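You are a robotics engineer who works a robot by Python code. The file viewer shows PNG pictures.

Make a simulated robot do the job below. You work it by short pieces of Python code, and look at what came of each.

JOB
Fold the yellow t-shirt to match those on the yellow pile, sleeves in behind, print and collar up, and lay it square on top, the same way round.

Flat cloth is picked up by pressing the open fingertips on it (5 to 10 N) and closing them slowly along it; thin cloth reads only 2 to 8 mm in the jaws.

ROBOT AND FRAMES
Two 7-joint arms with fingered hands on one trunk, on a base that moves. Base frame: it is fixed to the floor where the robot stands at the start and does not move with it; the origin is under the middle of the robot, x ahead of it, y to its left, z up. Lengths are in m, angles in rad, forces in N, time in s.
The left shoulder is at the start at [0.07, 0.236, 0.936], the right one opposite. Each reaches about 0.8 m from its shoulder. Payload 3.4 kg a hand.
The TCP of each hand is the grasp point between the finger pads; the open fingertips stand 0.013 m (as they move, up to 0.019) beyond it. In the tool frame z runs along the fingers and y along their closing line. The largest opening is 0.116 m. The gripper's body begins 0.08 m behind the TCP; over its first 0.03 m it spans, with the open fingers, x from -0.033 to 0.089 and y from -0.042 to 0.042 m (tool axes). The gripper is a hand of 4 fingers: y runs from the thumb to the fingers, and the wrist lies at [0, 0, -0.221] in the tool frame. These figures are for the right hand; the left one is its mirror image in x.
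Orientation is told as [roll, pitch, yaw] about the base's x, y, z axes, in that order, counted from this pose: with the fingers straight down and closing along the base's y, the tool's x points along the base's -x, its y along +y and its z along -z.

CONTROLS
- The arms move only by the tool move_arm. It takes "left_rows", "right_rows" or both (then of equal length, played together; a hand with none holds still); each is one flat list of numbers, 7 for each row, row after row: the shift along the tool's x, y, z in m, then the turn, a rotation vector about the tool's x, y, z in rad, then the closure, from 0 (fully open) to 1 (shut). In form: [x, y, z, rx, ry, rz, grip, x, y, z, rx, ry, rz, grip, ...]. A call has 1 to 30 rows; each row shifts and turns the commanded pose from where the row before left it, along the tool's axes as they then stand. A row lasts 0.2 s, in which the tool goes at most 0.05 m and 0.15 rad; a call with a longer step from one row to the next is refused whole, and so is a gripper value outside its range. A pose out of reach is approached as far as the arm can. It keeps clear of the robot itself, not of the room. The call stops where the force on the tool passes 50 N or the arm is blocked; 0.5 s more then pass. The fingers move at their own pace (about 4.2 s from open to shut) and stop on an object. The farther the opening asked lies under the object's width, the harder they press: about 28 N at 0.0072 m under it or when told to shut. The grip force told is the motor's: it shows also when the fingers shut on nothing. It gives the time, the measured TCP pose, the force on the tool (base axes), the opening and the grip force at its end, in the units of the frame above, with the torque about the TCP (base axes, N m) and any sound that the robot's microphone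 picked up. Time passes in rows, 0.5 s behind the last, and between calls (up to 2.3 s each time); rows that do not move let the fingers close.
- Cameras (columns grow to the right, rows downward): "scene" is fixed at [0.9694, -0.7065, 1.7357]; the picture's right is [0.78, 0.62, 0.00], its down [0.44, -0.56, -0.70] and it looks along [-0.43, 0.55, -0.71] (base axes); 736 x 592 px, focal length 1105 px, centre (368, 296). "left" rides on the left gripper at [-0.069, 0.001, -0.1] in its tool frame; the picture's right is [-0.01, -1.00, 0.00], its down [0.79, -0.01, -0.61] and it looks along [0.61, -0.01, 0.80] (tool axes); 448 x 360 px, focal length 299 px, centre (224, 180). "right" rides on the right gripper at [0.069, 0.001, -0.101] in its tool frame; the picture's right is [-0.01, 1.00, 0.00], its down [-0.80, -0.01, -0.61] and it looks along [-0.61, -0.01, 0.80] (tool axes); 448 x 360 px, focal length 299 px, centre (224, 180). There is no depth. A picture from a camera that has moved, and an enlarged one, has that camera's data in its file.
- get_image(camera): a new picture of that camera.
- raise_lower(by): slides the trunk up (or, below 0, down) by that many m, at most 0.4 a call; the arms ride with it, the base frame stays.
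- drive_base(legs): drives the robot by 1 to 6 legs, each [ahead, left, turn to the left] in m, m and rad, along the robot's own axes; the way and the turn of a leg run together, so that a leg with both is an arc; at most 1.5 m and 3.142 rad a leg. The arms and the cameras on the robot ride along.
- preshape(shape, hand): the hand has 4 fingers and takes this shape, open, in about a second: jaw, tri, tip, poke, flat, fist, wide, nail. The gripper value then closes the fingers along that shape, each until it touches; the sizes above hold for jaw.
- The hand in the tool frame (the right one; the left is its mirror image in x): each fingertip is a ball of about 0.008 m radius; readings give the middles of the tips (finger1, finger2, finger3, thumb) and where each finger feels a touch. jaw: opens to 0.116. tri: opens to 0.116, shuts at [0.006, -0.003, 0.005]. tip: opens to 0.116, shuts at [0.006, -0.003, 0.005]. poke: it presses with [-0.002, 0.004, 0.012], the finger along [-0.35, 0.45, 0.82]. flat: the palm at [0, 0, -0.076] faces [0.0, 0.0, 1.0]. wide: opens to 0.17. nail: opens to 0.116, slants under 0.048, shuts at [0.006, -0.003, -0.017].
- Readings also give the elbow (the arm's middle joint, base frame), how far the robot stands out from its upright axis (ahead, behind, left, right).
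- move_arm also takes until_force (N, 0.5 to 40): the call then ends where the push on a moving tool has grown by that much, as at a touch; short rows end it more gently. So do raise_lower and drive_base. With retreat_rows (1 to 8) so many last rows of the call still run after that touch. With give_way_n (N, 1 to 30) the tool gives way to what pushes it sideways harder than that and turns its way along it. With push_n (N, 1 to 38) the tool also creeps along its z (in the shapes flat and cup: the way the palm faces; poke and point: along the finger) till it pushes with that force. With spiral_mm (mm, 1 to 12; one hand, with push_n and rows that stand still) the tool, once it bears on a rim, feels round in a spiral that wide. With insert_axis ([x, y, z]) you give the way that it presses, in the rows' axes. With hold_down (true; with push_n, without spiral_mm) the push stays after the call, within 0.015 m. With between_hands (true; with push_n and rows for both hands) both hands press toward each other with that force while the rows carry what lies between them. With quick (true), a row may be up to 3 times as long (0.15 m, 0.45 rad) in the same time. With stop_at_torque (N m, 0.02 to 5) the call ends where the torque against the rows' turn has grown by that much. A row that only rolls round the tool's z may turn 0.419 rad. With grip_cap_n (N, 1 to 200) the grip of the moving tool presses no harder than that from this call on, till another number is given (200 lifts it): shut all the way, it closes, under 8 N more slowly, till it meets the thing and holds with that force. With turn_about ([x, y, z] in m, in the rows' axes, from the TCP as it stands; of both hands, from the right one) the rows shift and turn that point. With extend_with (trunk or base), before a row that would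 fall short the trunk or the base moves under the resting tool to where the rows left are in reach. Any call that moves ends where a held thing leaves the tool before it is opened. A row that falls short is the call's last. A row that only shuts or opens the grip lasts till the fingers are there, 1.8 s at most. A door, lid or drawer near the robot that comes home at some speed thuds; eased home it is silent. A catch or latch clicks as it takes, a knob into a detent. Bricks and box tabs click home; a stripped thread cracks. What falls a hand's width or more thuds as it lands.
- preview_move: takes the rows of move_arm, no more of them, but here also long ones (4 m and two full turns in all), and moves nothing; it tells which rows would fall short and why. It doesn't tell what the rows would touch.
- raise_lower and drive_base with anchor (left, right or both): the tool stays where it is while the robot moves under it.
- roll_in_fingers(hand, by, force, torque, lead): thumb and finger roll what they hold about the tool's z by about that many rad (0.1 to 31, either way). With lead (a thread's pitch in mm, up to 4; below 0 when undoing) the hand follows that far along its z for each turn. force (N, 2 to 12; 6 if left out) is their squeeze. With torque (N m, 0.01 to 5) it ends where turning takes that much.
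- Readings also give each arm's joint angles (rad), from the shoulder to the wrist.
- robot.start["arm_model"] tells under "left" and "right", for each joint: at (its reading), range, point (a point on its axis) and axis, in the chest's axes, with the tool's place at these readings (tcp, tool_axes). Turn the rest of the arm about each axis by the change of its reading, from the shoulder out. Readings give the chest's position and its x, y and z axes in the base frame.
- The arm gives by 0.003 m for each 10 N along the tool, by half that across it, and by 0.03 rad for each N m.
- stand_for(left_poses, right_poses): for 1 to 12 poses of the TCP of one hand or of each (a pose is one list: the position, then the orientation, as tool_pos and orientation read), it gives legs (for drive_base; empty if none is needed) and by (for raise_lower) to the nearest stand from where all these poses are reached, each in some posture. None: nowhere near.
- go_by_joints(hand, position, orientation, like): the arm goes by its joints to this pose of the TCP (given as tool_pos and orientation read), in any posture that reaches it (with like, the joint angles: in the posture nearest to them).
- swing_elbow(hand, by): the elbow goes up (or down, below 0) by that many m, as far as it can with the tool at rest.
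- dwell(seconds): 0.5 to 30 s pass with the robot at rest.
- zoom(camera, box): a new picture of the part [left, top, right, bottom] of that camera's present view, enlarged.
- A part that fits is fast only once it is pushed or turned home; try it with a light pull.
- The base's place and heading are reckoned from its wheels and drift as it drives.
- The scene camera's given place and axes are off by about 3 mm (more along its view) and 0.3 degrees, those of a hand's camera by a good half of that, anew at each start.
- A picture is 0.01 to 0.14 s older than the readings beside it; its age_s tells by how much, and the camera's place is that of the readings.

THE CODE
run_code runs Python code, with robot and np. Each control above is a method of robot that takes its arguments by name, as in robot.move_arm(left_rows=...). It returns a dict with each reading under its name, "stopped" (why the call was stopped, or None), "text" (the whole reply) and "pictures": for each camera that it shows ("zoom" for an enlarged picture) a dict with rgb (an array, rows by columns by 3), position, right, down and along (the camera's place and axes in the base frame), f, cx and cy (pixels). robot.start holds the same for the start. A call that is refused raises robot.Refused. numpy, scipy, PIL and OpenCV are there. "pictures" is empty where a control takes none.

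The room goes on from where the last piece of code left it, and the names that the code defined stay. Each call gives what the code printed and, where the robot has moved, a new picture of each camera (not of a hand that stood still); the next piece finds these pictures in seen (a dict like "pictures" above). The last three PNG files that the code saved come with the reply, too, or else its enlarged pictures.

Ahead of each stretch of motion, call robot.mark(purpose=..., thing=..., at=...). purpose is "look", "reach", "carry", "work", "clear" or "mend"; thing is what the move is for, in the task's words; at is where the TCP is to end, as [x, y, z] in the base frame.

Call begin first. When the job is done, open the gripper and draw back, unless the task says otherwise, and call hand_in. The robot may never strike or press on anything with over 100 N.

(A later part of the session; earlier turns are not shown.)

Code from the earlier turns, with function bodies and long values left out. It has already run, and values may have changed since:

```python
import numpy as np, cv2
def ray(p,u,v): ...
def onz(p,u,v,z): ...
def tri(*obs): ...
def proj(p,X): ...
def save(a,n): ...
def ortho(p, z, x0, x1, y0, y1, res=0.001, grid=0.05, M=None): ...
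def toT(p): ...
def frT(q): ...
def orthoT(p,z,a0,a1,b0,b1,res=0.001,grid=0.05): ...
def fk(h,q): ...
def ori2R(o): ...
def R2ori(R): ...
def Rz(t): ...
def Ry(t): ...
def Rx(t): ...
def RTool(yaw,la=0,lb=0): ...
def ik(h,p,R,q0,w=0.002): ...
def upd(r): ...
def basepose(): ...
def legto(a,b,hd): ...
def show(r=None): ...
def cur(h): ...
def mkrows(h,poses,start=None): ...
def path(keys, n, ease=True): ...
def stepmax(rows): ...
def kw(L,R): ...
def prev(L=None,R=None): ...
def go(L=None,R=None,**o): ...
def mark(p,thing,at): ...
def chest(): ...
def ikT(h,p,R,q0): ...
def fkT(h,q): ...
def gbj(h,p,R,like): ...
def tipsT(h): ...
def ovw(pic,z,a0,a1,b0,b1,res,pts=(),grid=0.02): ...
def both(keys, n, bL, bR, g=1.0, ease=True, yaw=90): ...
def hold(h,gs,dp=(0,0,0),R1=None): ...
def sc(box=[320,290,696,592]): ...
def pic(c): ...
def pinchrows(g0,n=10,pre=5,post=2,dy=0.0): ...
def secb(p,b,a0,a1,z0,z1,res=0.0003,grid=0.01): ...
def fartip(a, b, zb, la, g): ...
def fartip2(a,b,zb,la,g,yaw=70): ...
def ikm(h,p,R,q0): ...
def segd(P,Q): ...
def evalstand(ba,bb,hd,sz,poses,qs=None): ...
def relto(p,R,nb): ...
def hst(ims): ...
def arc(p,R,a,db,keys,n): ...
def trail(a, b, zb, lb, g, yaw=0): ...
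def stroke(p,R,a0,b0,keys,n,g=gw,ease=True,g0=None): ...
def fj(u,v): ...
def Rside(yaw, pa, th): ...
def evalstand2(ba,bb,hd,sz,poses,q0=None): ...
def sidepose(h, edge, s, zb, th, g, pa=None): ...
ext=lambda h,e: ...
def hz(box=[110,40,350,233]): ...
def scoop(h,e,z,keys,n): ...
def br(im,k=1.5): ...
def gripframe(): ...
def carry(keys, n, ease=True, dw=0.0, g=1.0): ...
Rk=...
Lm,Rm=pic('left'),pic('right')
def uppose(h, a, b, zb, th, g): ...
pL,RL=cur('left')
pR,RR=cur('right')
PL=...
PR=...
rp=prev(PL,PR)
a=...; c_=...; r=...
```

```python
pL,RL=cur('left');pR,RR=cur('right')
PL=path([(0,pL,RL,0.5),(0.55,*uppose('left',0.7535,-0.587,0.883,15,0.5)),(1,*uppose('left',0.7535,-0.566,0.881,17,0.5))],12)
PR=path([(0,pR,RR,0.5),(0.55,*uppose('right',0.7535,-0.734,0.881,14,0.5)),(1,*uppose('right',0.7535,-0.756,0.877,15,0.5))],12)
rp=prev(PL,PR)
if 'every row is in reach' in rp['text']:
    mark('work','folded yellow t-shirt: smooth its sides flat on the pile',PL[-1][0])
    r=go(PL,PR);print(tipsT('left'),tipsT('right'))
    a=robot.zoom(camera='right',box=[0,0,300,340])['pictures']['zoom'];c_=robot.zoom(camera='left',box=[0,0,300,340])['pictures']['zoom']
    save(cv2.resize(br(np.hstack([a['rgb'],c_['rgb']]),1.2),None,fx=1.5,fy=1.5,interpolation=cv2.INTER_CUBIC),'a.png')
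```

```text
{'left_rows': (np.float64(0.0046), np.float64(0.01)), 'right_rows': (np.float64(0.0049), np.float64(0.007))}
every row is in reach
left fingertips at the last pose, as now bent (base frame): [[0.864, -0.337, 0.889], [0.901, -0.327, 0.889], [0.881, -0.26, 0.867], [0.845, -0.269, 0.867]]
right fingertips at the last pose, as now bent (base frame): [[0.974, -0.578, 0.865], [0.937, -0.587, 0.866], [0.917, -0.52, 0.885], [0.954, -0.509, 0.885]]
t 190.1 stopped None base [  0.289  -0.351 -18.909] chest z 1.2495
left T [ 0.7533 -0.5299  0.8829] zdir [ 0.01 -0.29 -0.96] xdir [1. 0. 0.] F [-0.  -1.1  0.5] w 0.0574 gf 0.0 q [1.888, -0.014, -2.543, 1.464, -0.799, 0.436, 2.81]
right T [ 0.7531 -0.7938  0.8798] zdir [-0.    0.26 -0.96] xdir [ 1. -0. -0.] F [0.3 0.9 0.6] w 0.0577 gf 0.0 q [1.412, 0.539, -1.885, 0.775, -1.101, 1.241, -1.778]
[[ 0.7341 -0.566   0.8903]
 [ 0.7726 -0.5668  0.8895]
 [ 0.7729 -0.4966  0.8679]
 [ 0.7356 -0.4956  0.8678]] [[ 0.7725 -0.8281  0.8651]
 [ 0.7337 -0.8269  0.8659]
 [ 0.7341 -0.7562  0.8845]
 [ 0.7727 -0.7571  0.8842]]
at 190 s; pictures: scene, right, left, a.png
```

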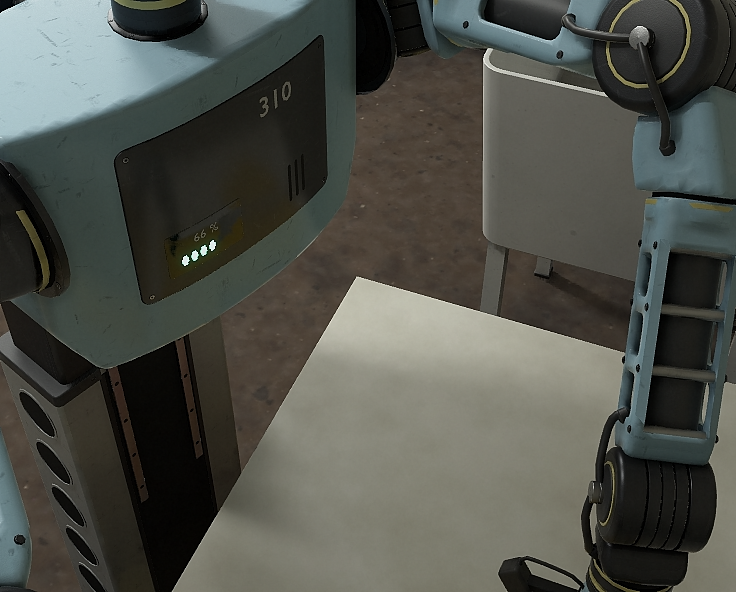

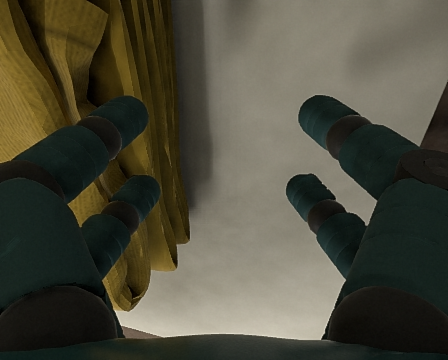

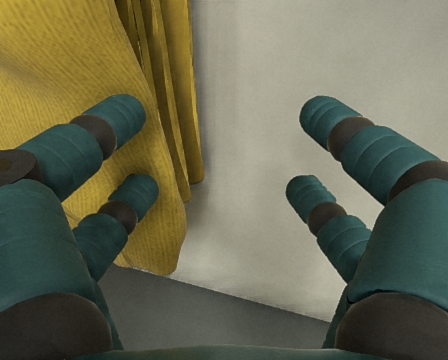

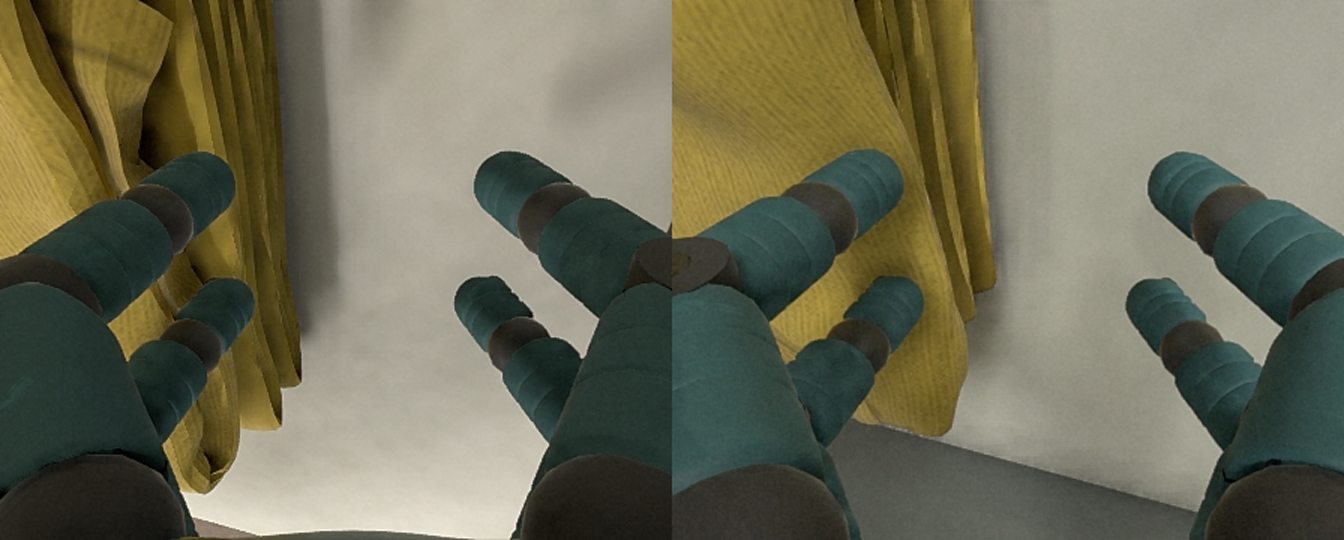

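```python
pL,RL=cur('left');pR,RR=cur('right')
PL=path([(0,pL,RL,0.5),(0.25,pL+[0,0.002,0.04],Rside(80,90,-14),0.38),(1,[0.735,-0.56,1.02],RTool(90),0)],16)
PR=path([(0,pR,RR,0.5),(0.25,pR+[0,0,0.04],Rside(90,90,13),0.38),(1,[0.795,-0.725,1.02],Rside(90,90,5),0)],16)
rp=prev(PL,PR)
if 'every row is in reach' in rp['text']:
    mark('clear','folded yellow t-shirt on the pile',PL[-1][0])
    r=go(PL,PR)
    Ln,Rn=pic('left'),pic('right')
    save(hst([ovw(Ln,0.875,0.58,0.90,-0.80,-0.52,0.0005),ovw(Rn,0.875,0.58,0.90,-0.80,-0.52,0.0005)]),'b.png')
    a=robot.zoom(camera='right',box=[20,0,380,290])['pictures']['zoom'];c_=robot.zoom(camera='left',box=[50,0,410,290])['pictures']['zoom']
    save(cv2.resize(br(np.hstack([a['rgb'],c_['rgb']]),1.1),None,fx=1.5,fy=1.5,interpolation=cv2.INTER_CUBIC),'a.png')
```

```text
{'left_rows': (np.float64(0.0114), np.float64(0.151)), 'right_rows': (np.float64(0.0138), np.float64(0.015))}
every row is in reach
left fingertips at the last pose, as now bent (base frame): [[0.822, -0.322, 1.016], [0.833, -0.359, 1.015], [0.903, -0.338, 1.015], [0.893, -0.303, 1.015]]
right fingertips at the last pose, as now bent (base frame): [[0.995, -0.501, 1.012], [0.958, -0.511, 1.012], [0.937, -0.441, 1.018], [0.974, -0.431, 1.018]]
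t 196.3 stopped None base [  0.289  -0.351 -18.909] chest z 1.2492
left T [ 0.7349 -0.5592  1.0202] zdir [-0. -0. -1.] xdir [-0. -1.  0.] F [-0.  -0.1 -0.5] w 0.1151 gf 0.1 q [1.925, -0.033, -2.075, 1.257, -1.045, 1.225, 1.438]
right T [ 0.7945 -0.7244  1.0204] zdir [ 0.    0.09 -1.  ] xdir [ 1. -0.  0.] F [0.1 0.2 0.3] w 0.1159 gf 0.1 q [1.744, 0.449, -1.932, 1.03, -1.204, 1.389, -1.388]
at 196 s; pictures: scene, right, left, b.png, a.png
```

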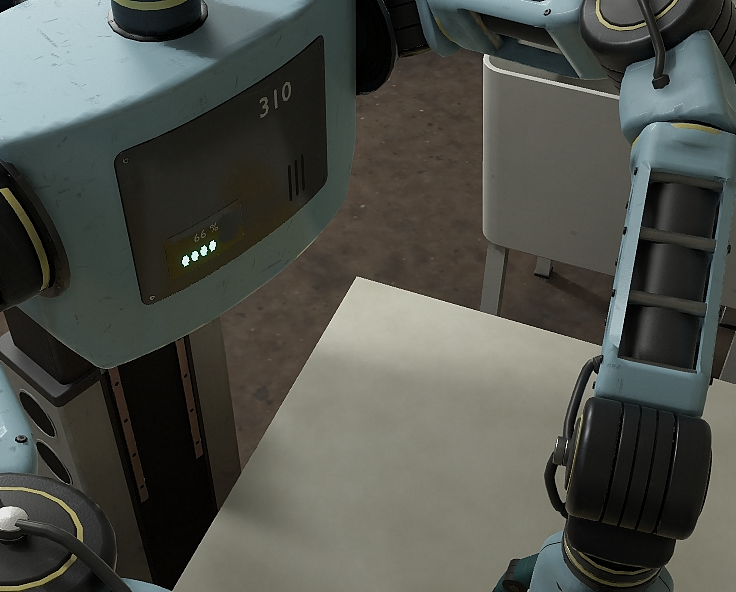

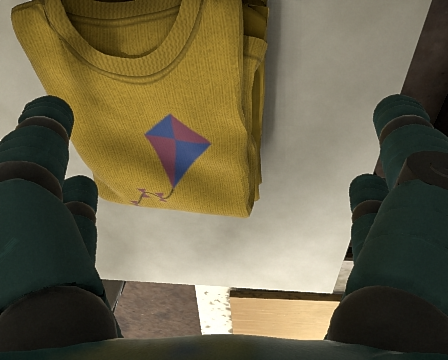

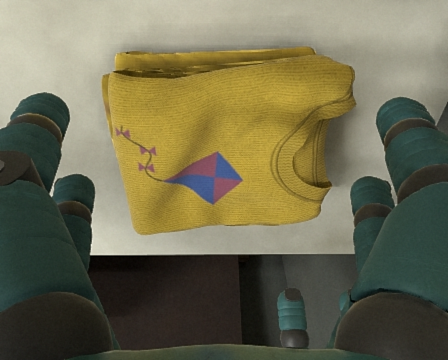

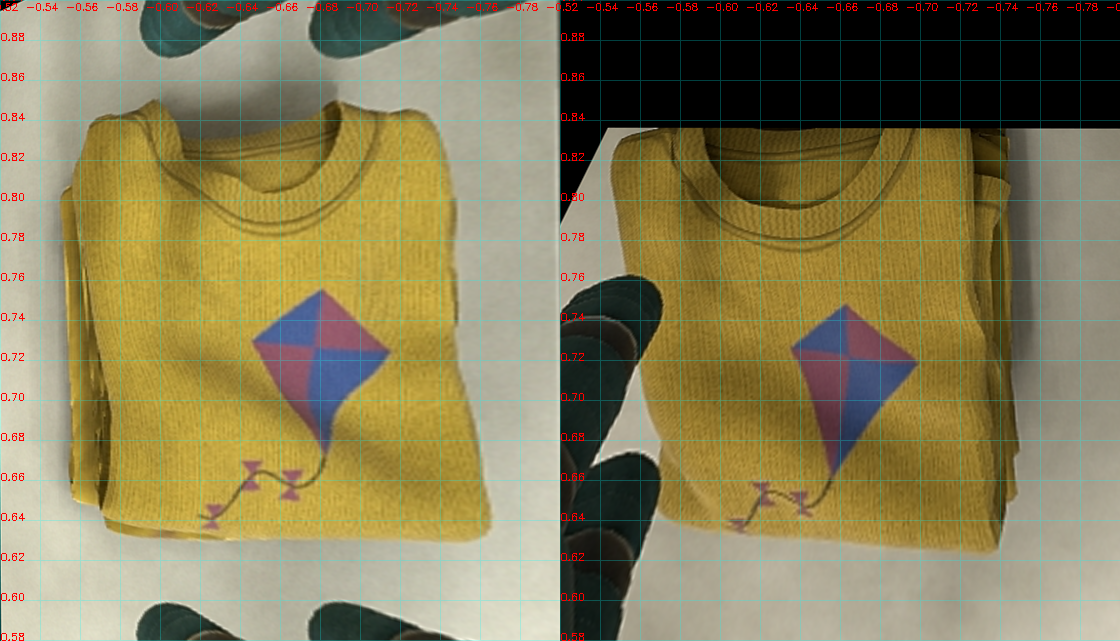

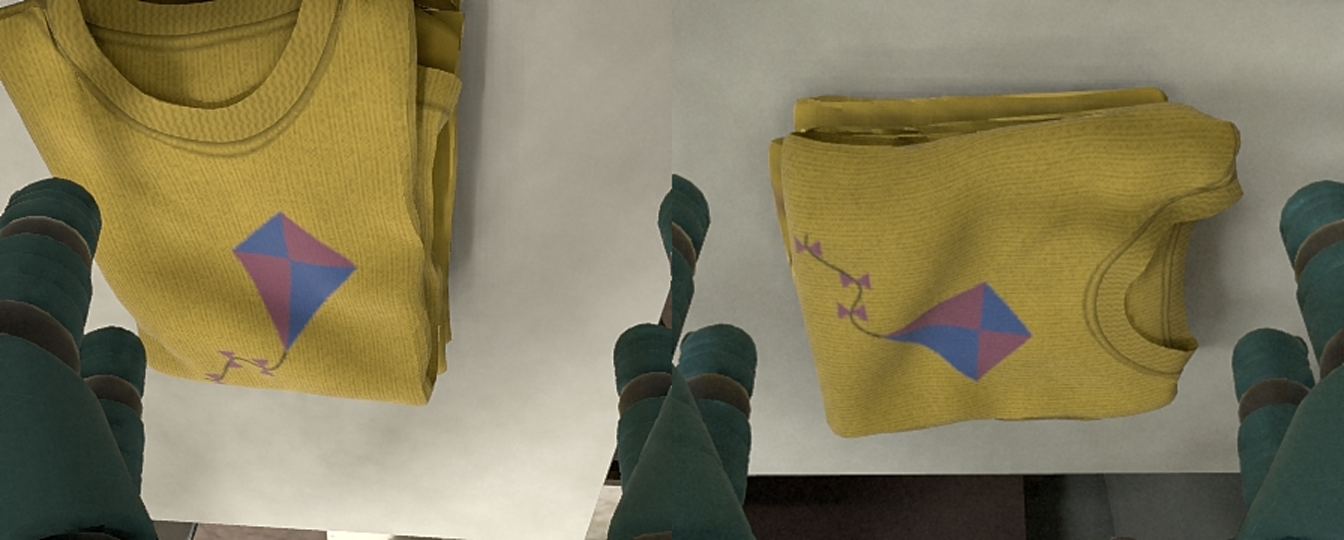

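```python
for n,l,rr in (('kite top',(243,180),(170,114)),('kite left',(218,151),(144,135)),('kite right',(213,205),(211,144)),('kite tail',(164,181),(173,187)),('bow1',(146,167),(160,196)),('bow2',(148,151),(142,194)),('bow3',(123,133),(136,203)),('fold right',(137,233),(250,215)),('shoulder left',(354,71),(13,6)),('collar front',(272,165),(125,83))):
    x,e=tri((Ln,*l),(Rn,*rr));print(n,np.round(toT(x),3),np.round(e,4))
zl=robot.zoom(camera='left',box=[90,35,370,260])['pictures']['zoom'];zr=robot.zoom(camera='right',box=[0,0,290,233])['pictures']['zoom']
def outl(pic_,z):
    im=ovw(pic_,z,0.58,0.90,-0.80,-0.52,0.0005,grid=0)
    cv2.rectangle(im,(int((-0.52+0.570)/0.0005),int((0.90-0.85)/0.0005)),(int((-0.52+0.747)/0.0005),int((0.90-0.627)/0.0005)),(255,0,0),1);return im
save(hst([outl(zl,0.888),outl(zr,0.888)]),'b.png')
a=robot.zoom(camera='right',box=[190,0,320,230])['pictures']['zoom'];c_=robot.zoom(camera='left',box=[95,35,235,130])['pictures']['zoom']
save(cv2.resize(br(np.hstack([a['rgb'],c_['rgb']]),1.2),None,fx=1.5,fy=1.5,interpolation=cv2.INTER_CUBIC),'a.png')
```

```text
kite top [ 0.755 -0.667  0.891] [0.0006 0.0006]
kite left [ 0.731 -0.639  0.885] [0.0005 0.0005]
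kite right [ 0.726 -0.701  0.89 ] [0.0012 0.0012]
kite tail [ 0.681 -0.663  0.898] [0.0015 0.0015]
bow1 [ 0.666 -0.648  0.896] [0.0021 0.0021]
bow2 [ 0.67  -0.63   0.898] [0.0012 0.0012]
bow3 [ 0.649 -0.617  0.889] [0.0016 0.0016]
fold right [ 0.642 -0.74   0.893] [0.0026 0.0026]
shoulder left [ 0.834 -0.563  0.89 ] [0.0001 0.0001]
collar front [ 0.782 -0.64   0.902] [0.0037 0.0037]
at 196 s; pictures: b.png, a.png
```

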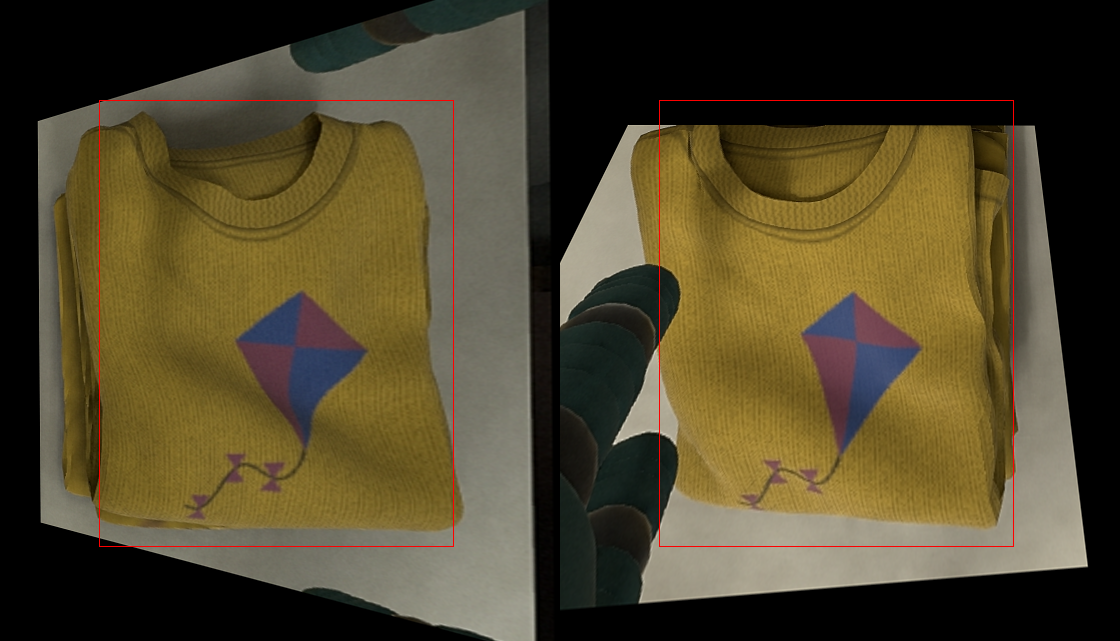

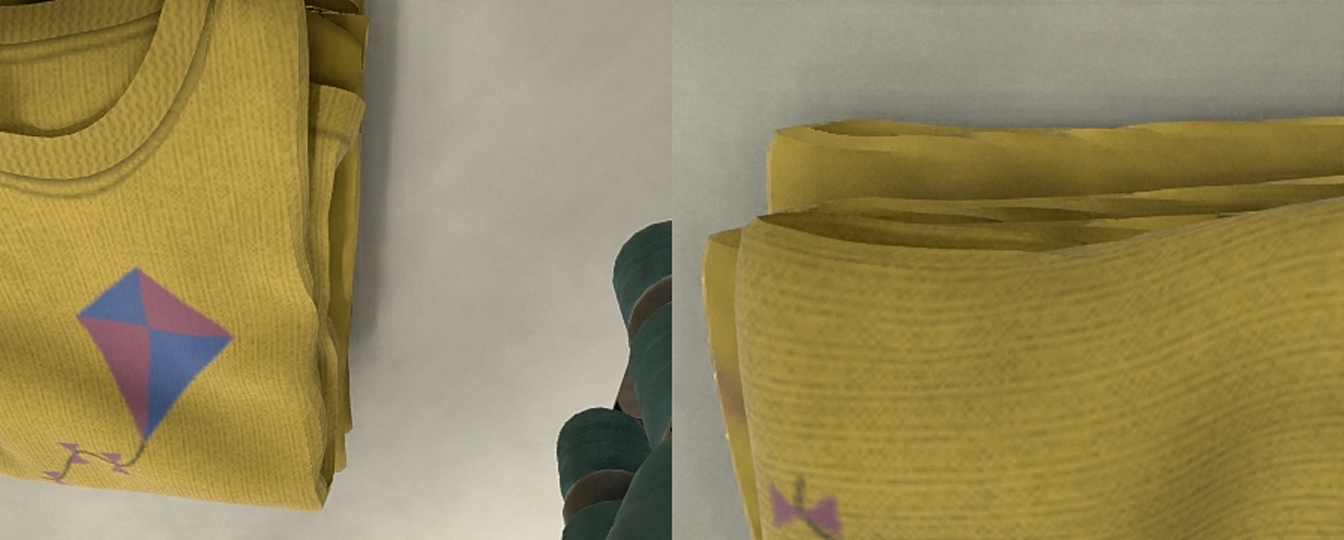

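```python
pR,RR=cur('right')
gq=0.58
PR=path([(0,pR,RR,0),(0.7,*uppose('right',0.79,-0.707,0.905,5,gq)),(1,*uppose('right',0.79,-0.707,0.8805,5,gq))],18)
rp=prev(None,PR+[uppose('right',0.79,-0.725,0.8805,5,gq)])
if 'every row is in reach' in rp['text']:
    mark('mend','folded yellow t-shirt: square its collar end on the pile',uppose('right',0.79,-0.722,0.8805,5,gq)[0])
    r=go(None,PR);print(tipsT('right'),[l for l in r['text'].split('\n') if 'touch' in l])
    zl2=robot.zoom(camera='left',box=[90,35,370,260])['pictures']['zoom'];zr2=robot.zoom(camera='right',box=[40,0,340,240])['pictures']['zoom']
    save(cv2.resize(br(np.hstack([zr2['rgb'],zl2['rgb']]),1.1),None,fx=1.5,fy=1.5,interpolation=cv2.INTER_CUBIC),'a.png')
```

```text
{'right_rows': (np.float64(0.018), np.float64(0.0))}
every row is in reach
right fingertips at the last pose, as now bent (base frame): [[1.008, -0.563, 0.88], [0.972, -0.573, 0.88], [0.935, -0.447, 0.891], [0.971, -0.436, 0.891]]
t 200.3 stopped None base [  0.289  -0.351 -18.909] chest z 1.2492
left T [ 0.7351 -0.5593  1.0202] zdir [-0. -0. -1.] xdir [-0. -1.  0.] F [ 0.4 -0.1 -0.3] w 0.1151 gf 0.1 q [1.925, -0.033, -2.075, 1.253, -1.044, 1.227, 1.436]
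right T [ 0.7906 -0.74    0.8907] zdir [ 0.    0.09 -1.  ] xdir [ 1. -0.  0.] F [0.3 0.4 0.7] w 0.0484 gf 0.2 q [1.485, 0.391, -1.953, 0.859, -1.262, 1.192, -1.494]
[[ 0.8102 -0.7713  0.8845]
 [ 0.7716 -0.7725  0.8827]
 [ 0.7714 -0.708   0.8885]
 [ 0.8096 -0.7079  0.8883]] []
at 200 s; pictures: scene, right, a.png
```

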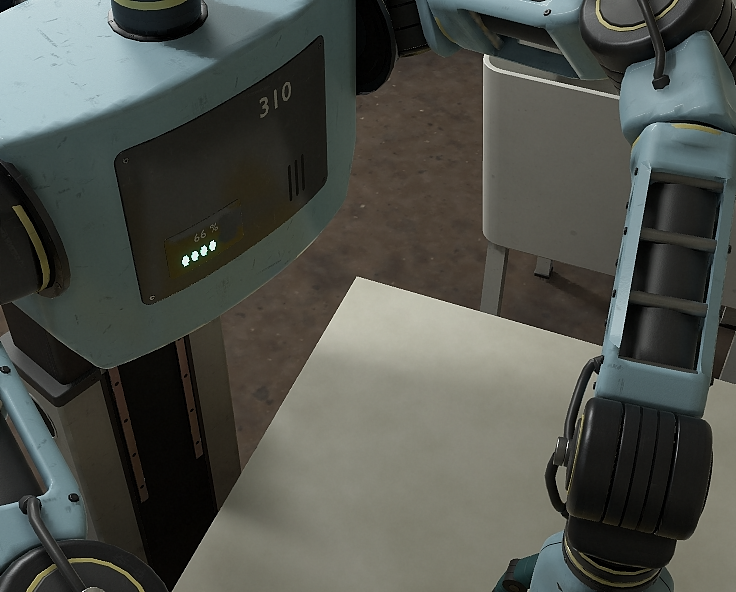

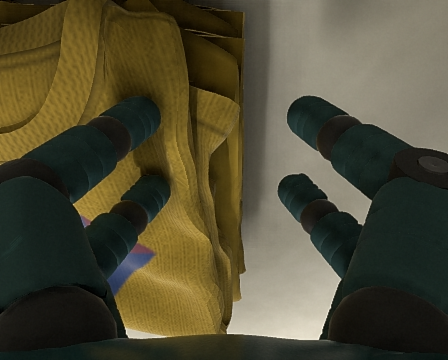

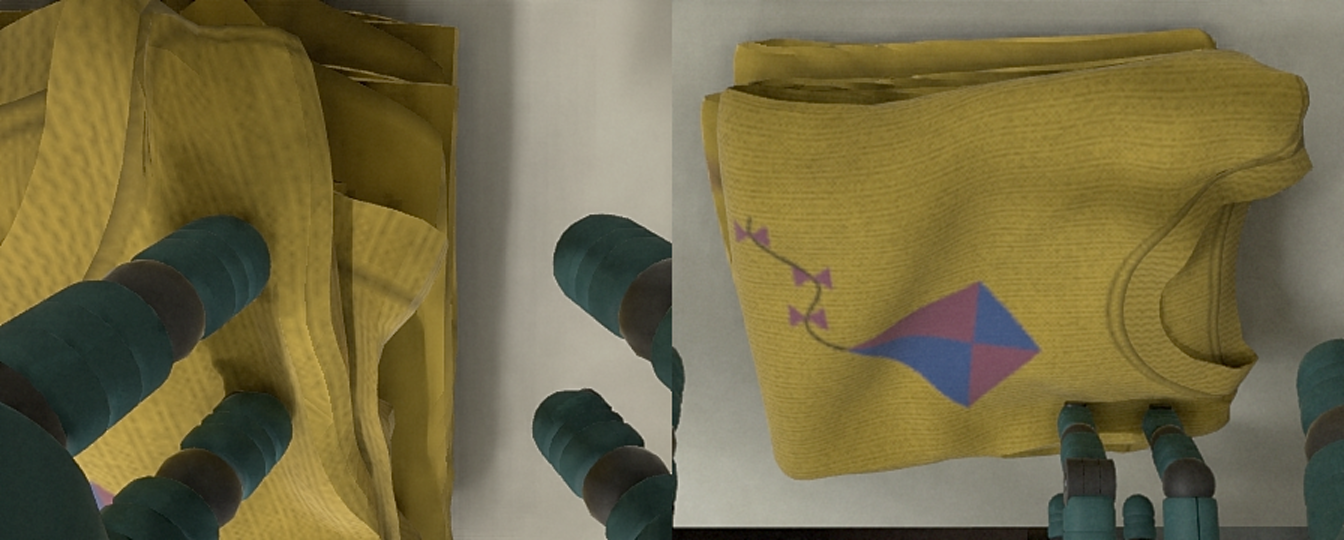

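```python
pR,RR=cur('right')
r=go(None,path([(0,pR,RR,gq),(1,pR+[0,-0.015,-0.001],RR,gq)],6))
zl3=robot.zoom(camera='left',box=[90,35,370,260])['pictures']['zoom'];zr3=robot.zoom(camera='right',box=[40,0,340,240])['pictures']['zoom']
save(cv2.resize(br(np.hstack([zr3['rgb'],zl3['rgb']]),1.1),None,fx=1.5,fy=1.5,interpolation=cv2.INTER_CUBIC),'a.png')
save(hst([outl(zl2,0.888),outl(zl3,0.888)]),'b.png')
```

```text
t 201.8 stopped None base [  0.289  -0.351 -18.909] chest z 1.2492
left T [ 0.7351 -0.5592  1.0202] zdir [-0. -0. -1.] xdir [-0. -1.  0.] F [ 0.5 -0.1 -0.4] w 0.1151 gf 0.1 q [1.925, -0.033, -2.075, 1.253, -1.044, 1.227, 1.436]
right T [ 0.7903 -0.754   0.8891] zdir [ 0.    0.09 -1.  ] xdir [ 1. -0.  0.] F [ 0.4  0.6 -0.2] w 0.0493 gf 0.0 q [1.471, 0.391, -1.944, 0.808, -1.253, 1.203, -1.545]
at 202 s; pictures: scene, right, a.png, b.png
```

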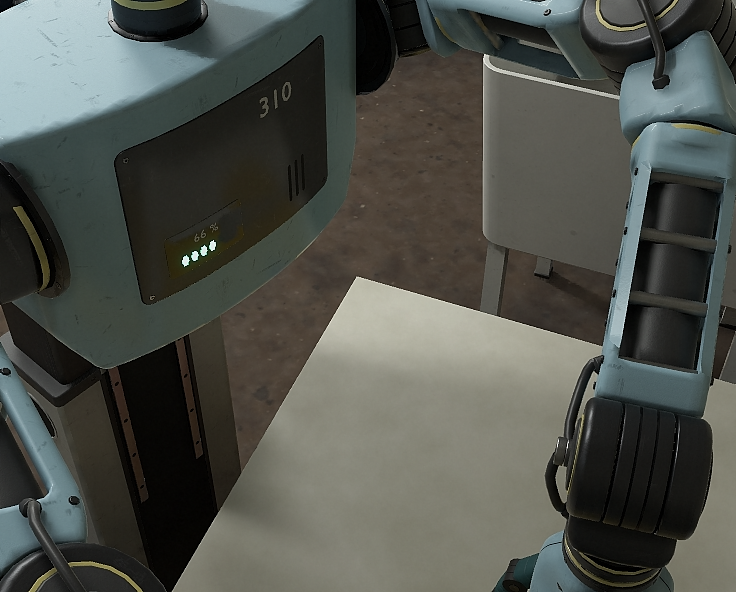

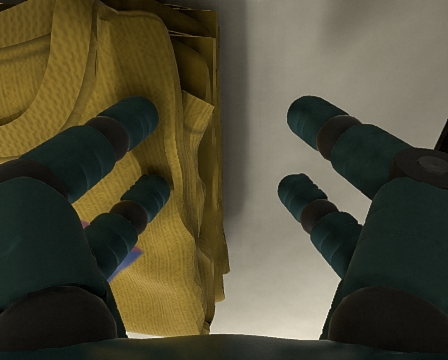

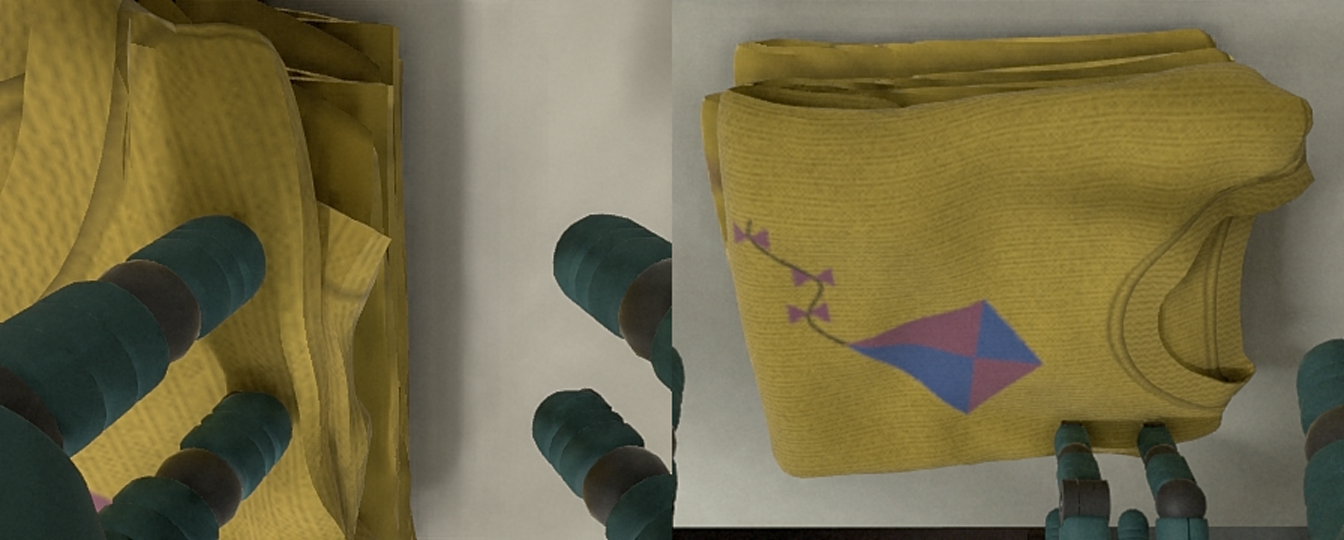

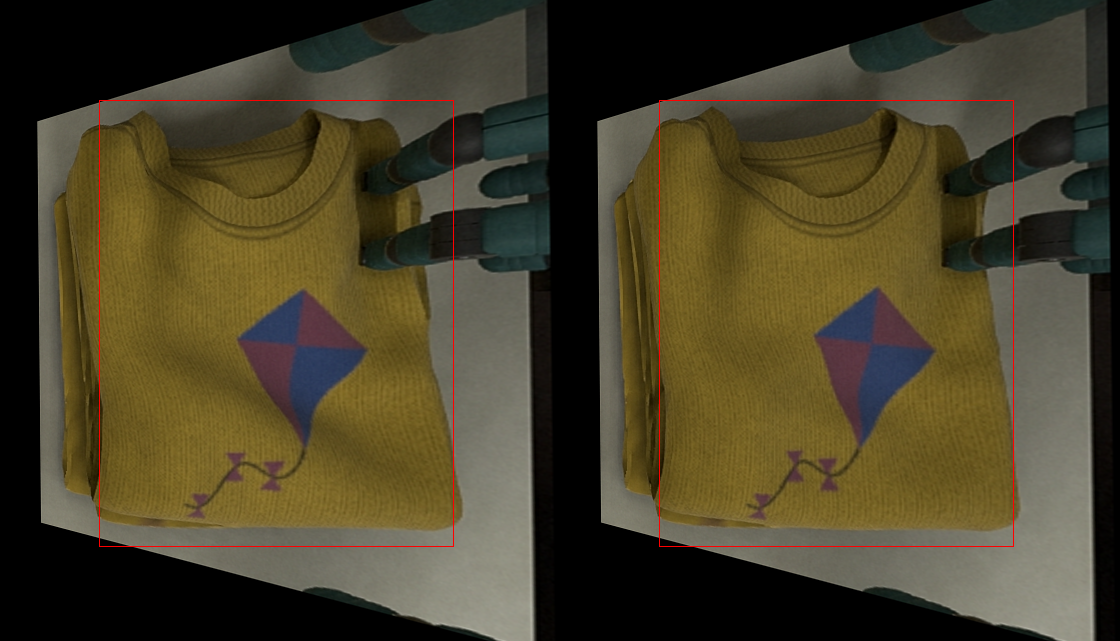

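```python
pR,RR=cur('right')
P1=path([(0,pR,RR,gq),(1,pR+[0,-0.009,-0.0008],RR,gq)],4,False)
P2=path([(0,*P1[-1]),(0.25,P1[-1][0]+[0,0,0.035],RR,0.45),(1,[0.80,-0.725,1.04],Rside(90,90,5),0)],16)
rp=prev(None,P1+P2)
if 'every row is in reach' in rp['text']:
    r=go(None,P1)
    mark('clear','folded yellow t-shirt on the pile',P2[-1][0])
    pR,RR=cur('right')
    r=go(None,path([(0,pR,RR,gq),(0.25,pR+[0,0,0.035],RR,0.45),(1,[0.80,-0.725,1.04],Rside(90,90,5),0)],16))
    zl4=robot.zoom(camera='left',box=[90,35,370,260])['pictures']['zoom'];zr4=robot.zoom(camera='right',box=[10,0,300,233])['pictures']['zoom']
    save(cv2.resize(br(np.hstack([zr4['rgb'],zl4['rgb']]),1.1),None,fx=1.5,fy=1.5,interpolation=cv2.INTER_CUBIC),'a.png')
    save(hst([outl(zl4,0.888),outl(zr4,0.888)]),'b.png')
```

```text
{'right_rows': (np.float64(0.0128), np.float64(0.0))}
every row is in reach
right fingertips at the last pose, as now bent (base frame): [[0.999, -0.496, 1.033], [0.963, -0.508, 1.032], [0.944, -0.445, 1.038], [0.981, -0.434, 1.038]]
t 203.0 stopped None base [  0.289  -0.351 -18.909] chest z 1.2492
left T [ 0.7351 -0.5593  1.0202] zdir [-0. -0. -1.] xdir [-0. -1.  0.] F [ 0.7 -0.1 -0.3] w 0.1151 gf 0.2 q [1.925, -0.033, -2.075, 1.253, -1.044, 1.227, 1.436]
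right T [ 0.7908 -0.7644  0.8886] zdir [ 0.    0.09 -1.  ] xdir [ 1. -0.  0.] F [0.1 0.4 0.3] w 0.0493 gf 0.0 q [1.463, 0.387, -1.937, 0.764, -1.248, 1.211, -1.583]
t 206.7 stopped None base [  0.289  -0.351 -18.909] chest z 1.2498
left T [ 0.7352 -0.5591  1.0202] zdir [-0. -0. -1.] xdir [-0. -1.  0.] F [ 0.7 -0.  -0.5] w 0.1151 gf 0.1 q [1.922, -0.033, -2.073, 1.253, -1.049, 1.229, 1.438]
right T [ 0.7998 -0.7242  1.0398] zdir [-0.    0.08 -1.  ] xdir [ 1.  0. -0.] F [ 0.3  0.4 -0.1] w 0.1154 gf 0.2 q [1.759, 0.422, -1.908, 0.979, -1.201, 1.44, -1.408]
at 207 s; pictures: scene, right, a.png, b.png
```

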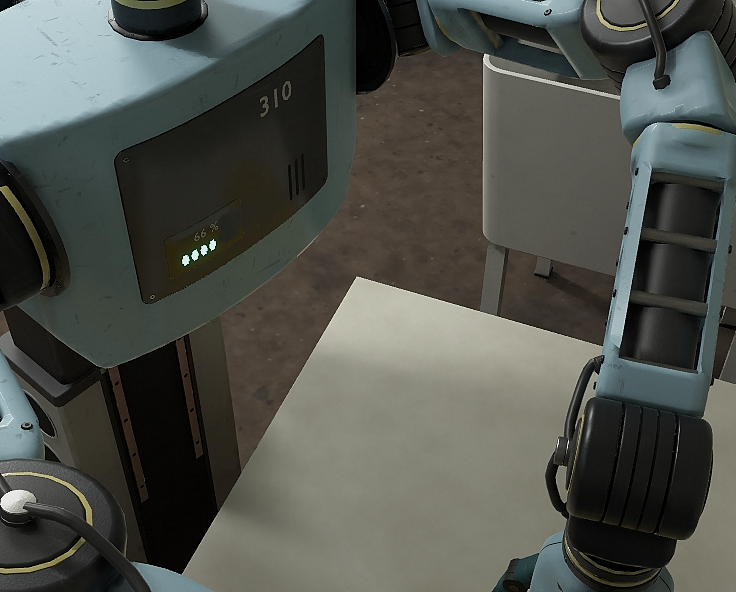

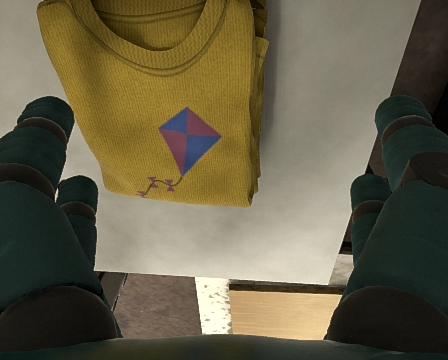

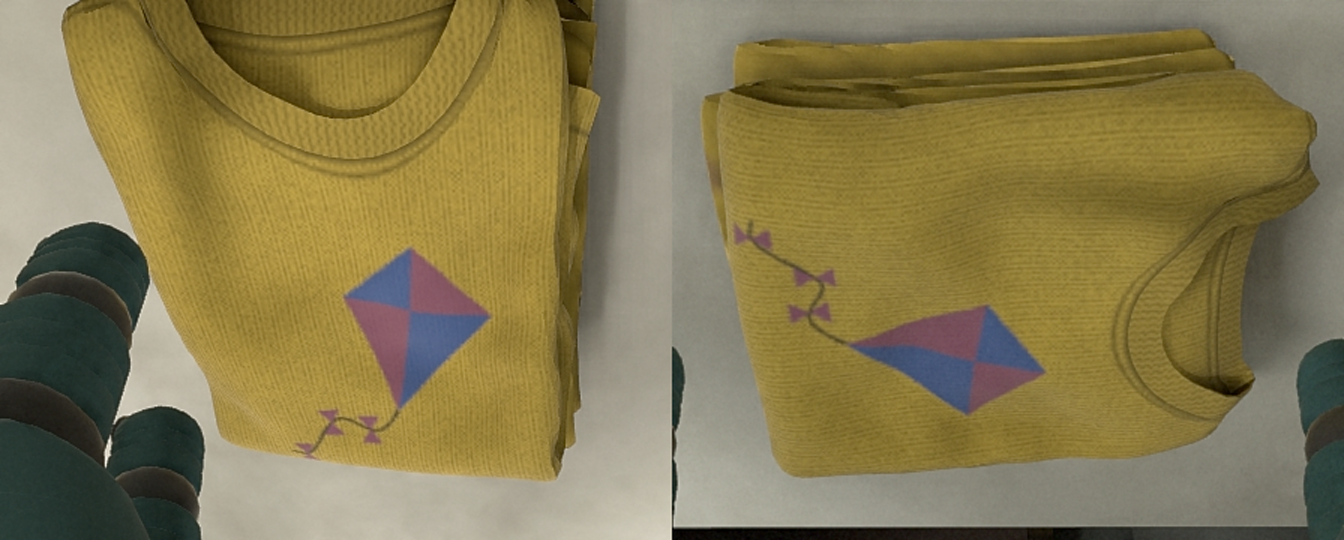

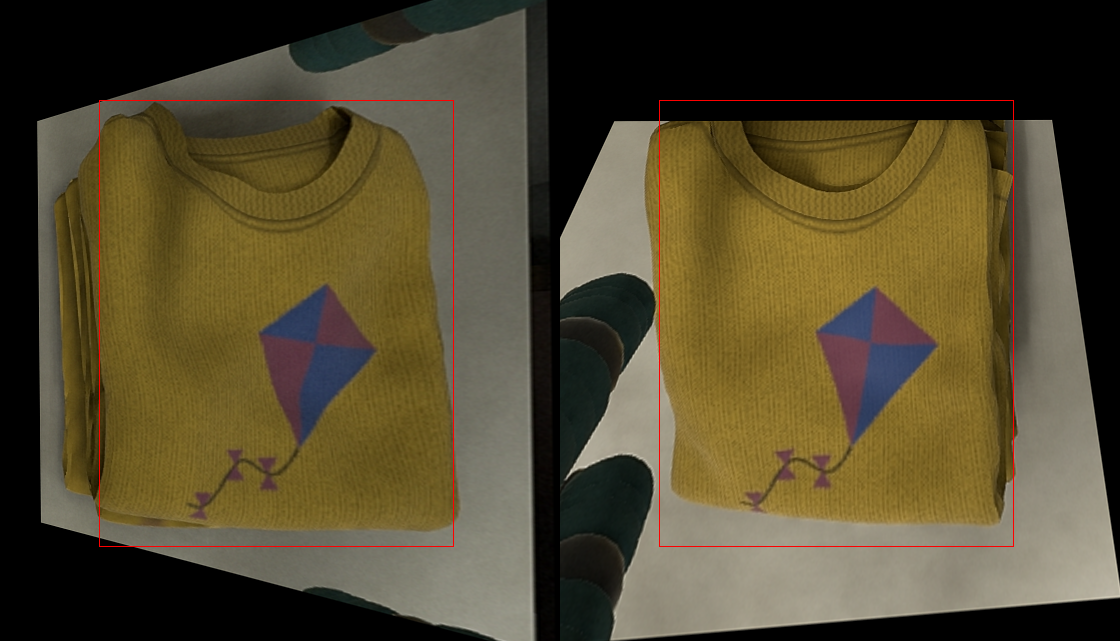

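```python
pL,RL=cur('left');pR,RR=cur('right')
PL=path([(0,pL,RL,0),(1,[0.70,-0.45,1.07],RL,0)],8);PR=path([(0,pR,RR,0),(1,[0.66,-0.76,1.09],RR,0)],8)
rp=prev(PL,PR)
if 'every row is in reach' in rp['text']:
    mark('clear','folded yellow t-shirt on the pile',PL[-1][0])
    r=go(PL,PR)
Lz=pic('left');uv=proj(Lz,frT([0.738,-0.659,0.86]));print(uv)
zf=robot.zoom(camera='left',box=[int(uv[0]-110),int(uv[1]-88),int(uv[0]+110),int(uv[1]+88)])['pictures']['zoom']
save(cv2.resize(zf['rgb'],None,fx=1.5,fy=1.5,interpolation=cv2.INTER_CUBIC),'a.png');save(outl(zf,0.888),'b.png')
```

```text
{'left_rows': (np.float64(0.0198), np.float64(0.0)), 'right_rows': (np.float64(0.0242), np.float64(0.0))}
every row is in reach
left fingertips at the last pose, as now bent (base frame): [[0.73, -0.236, 1.065], [0.74, -0.272, 1.065], [0.867, -0.235, 1.065], [0.857, -0.2, 1.065]]
right fingertips at the last pose, as now bent (base frame): [[0.885, -0.602, 1.081], [0.848, -0.612, 1.08], [0.81, -0.486, 1.091], [0.847, -0.475, 1.091]]
t 208.9 stopped None base [  0.289  -0.351 -18.909] chest z 1.249
left T [ 0.6999 -0.4499  1.0694] zdir [-0. -0. -1.] xdir [-0. -1.  0.] F [ 0.6 -0.4 -0.1] w 0.1151 gf 0.0 q [2.171, 0.361, -2.077, 1.834, -1.066, 1.203, 1.569]
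right T [ 0.6596 -0.7599  1.0905] zdir [-0.    0.09 -1.  ] xdir [ 1.  0. -0.] F [0.8 0.1 0.4] w 0.1154 gf 0.1 q [2.023, 0.981, -1.953, 1.712, -1.25, 1.508, -1.234]
[250.1139 202.3458]
at 209 s; pictures: scene, right, left, a.png, b.png
```

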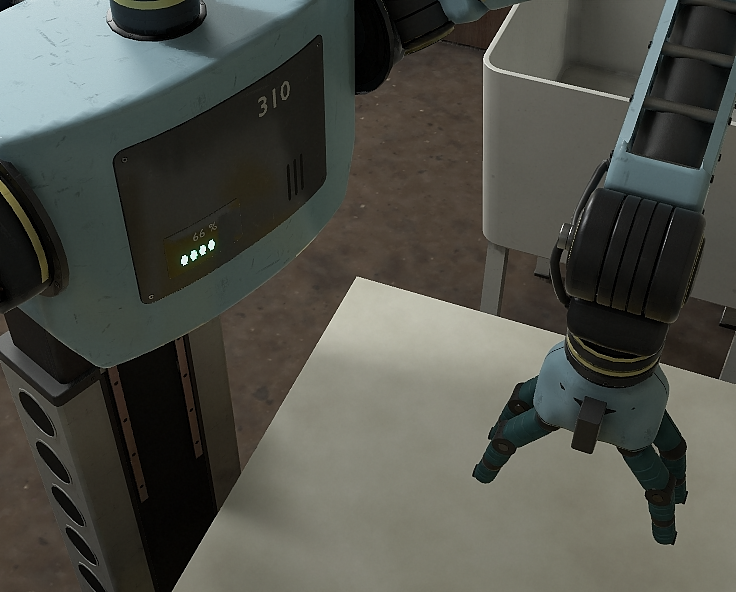

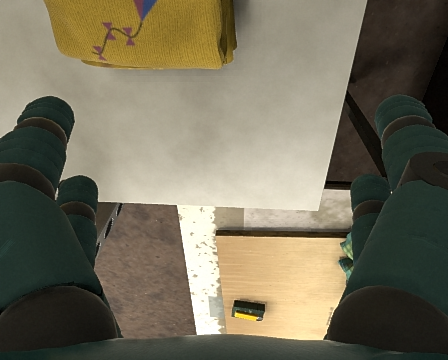

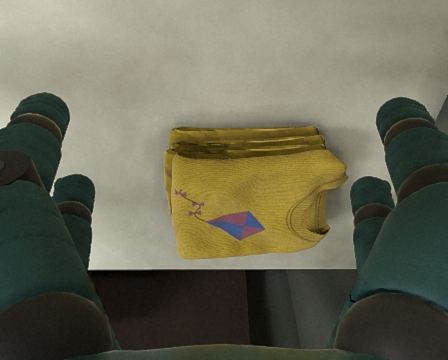

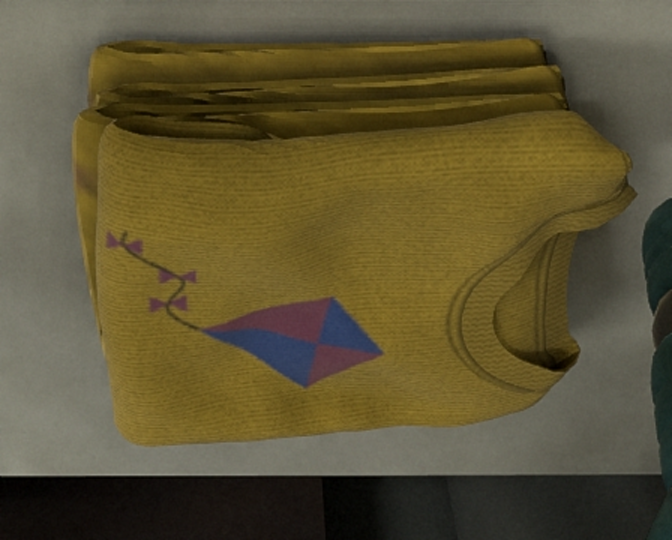

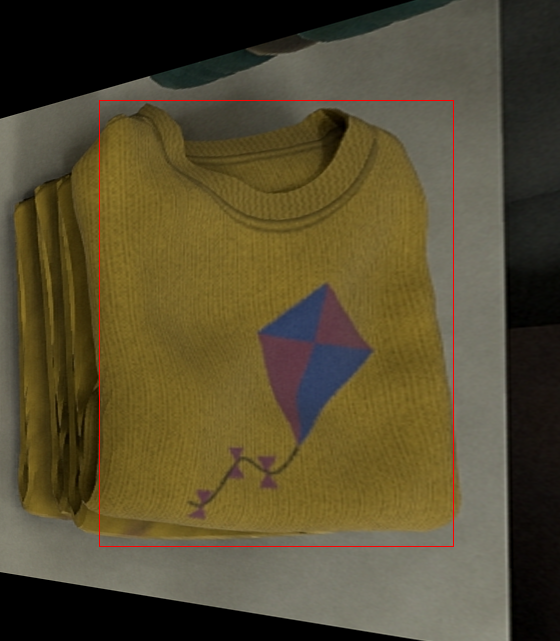

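Request:
hand_in()

```text
Handed in.
```

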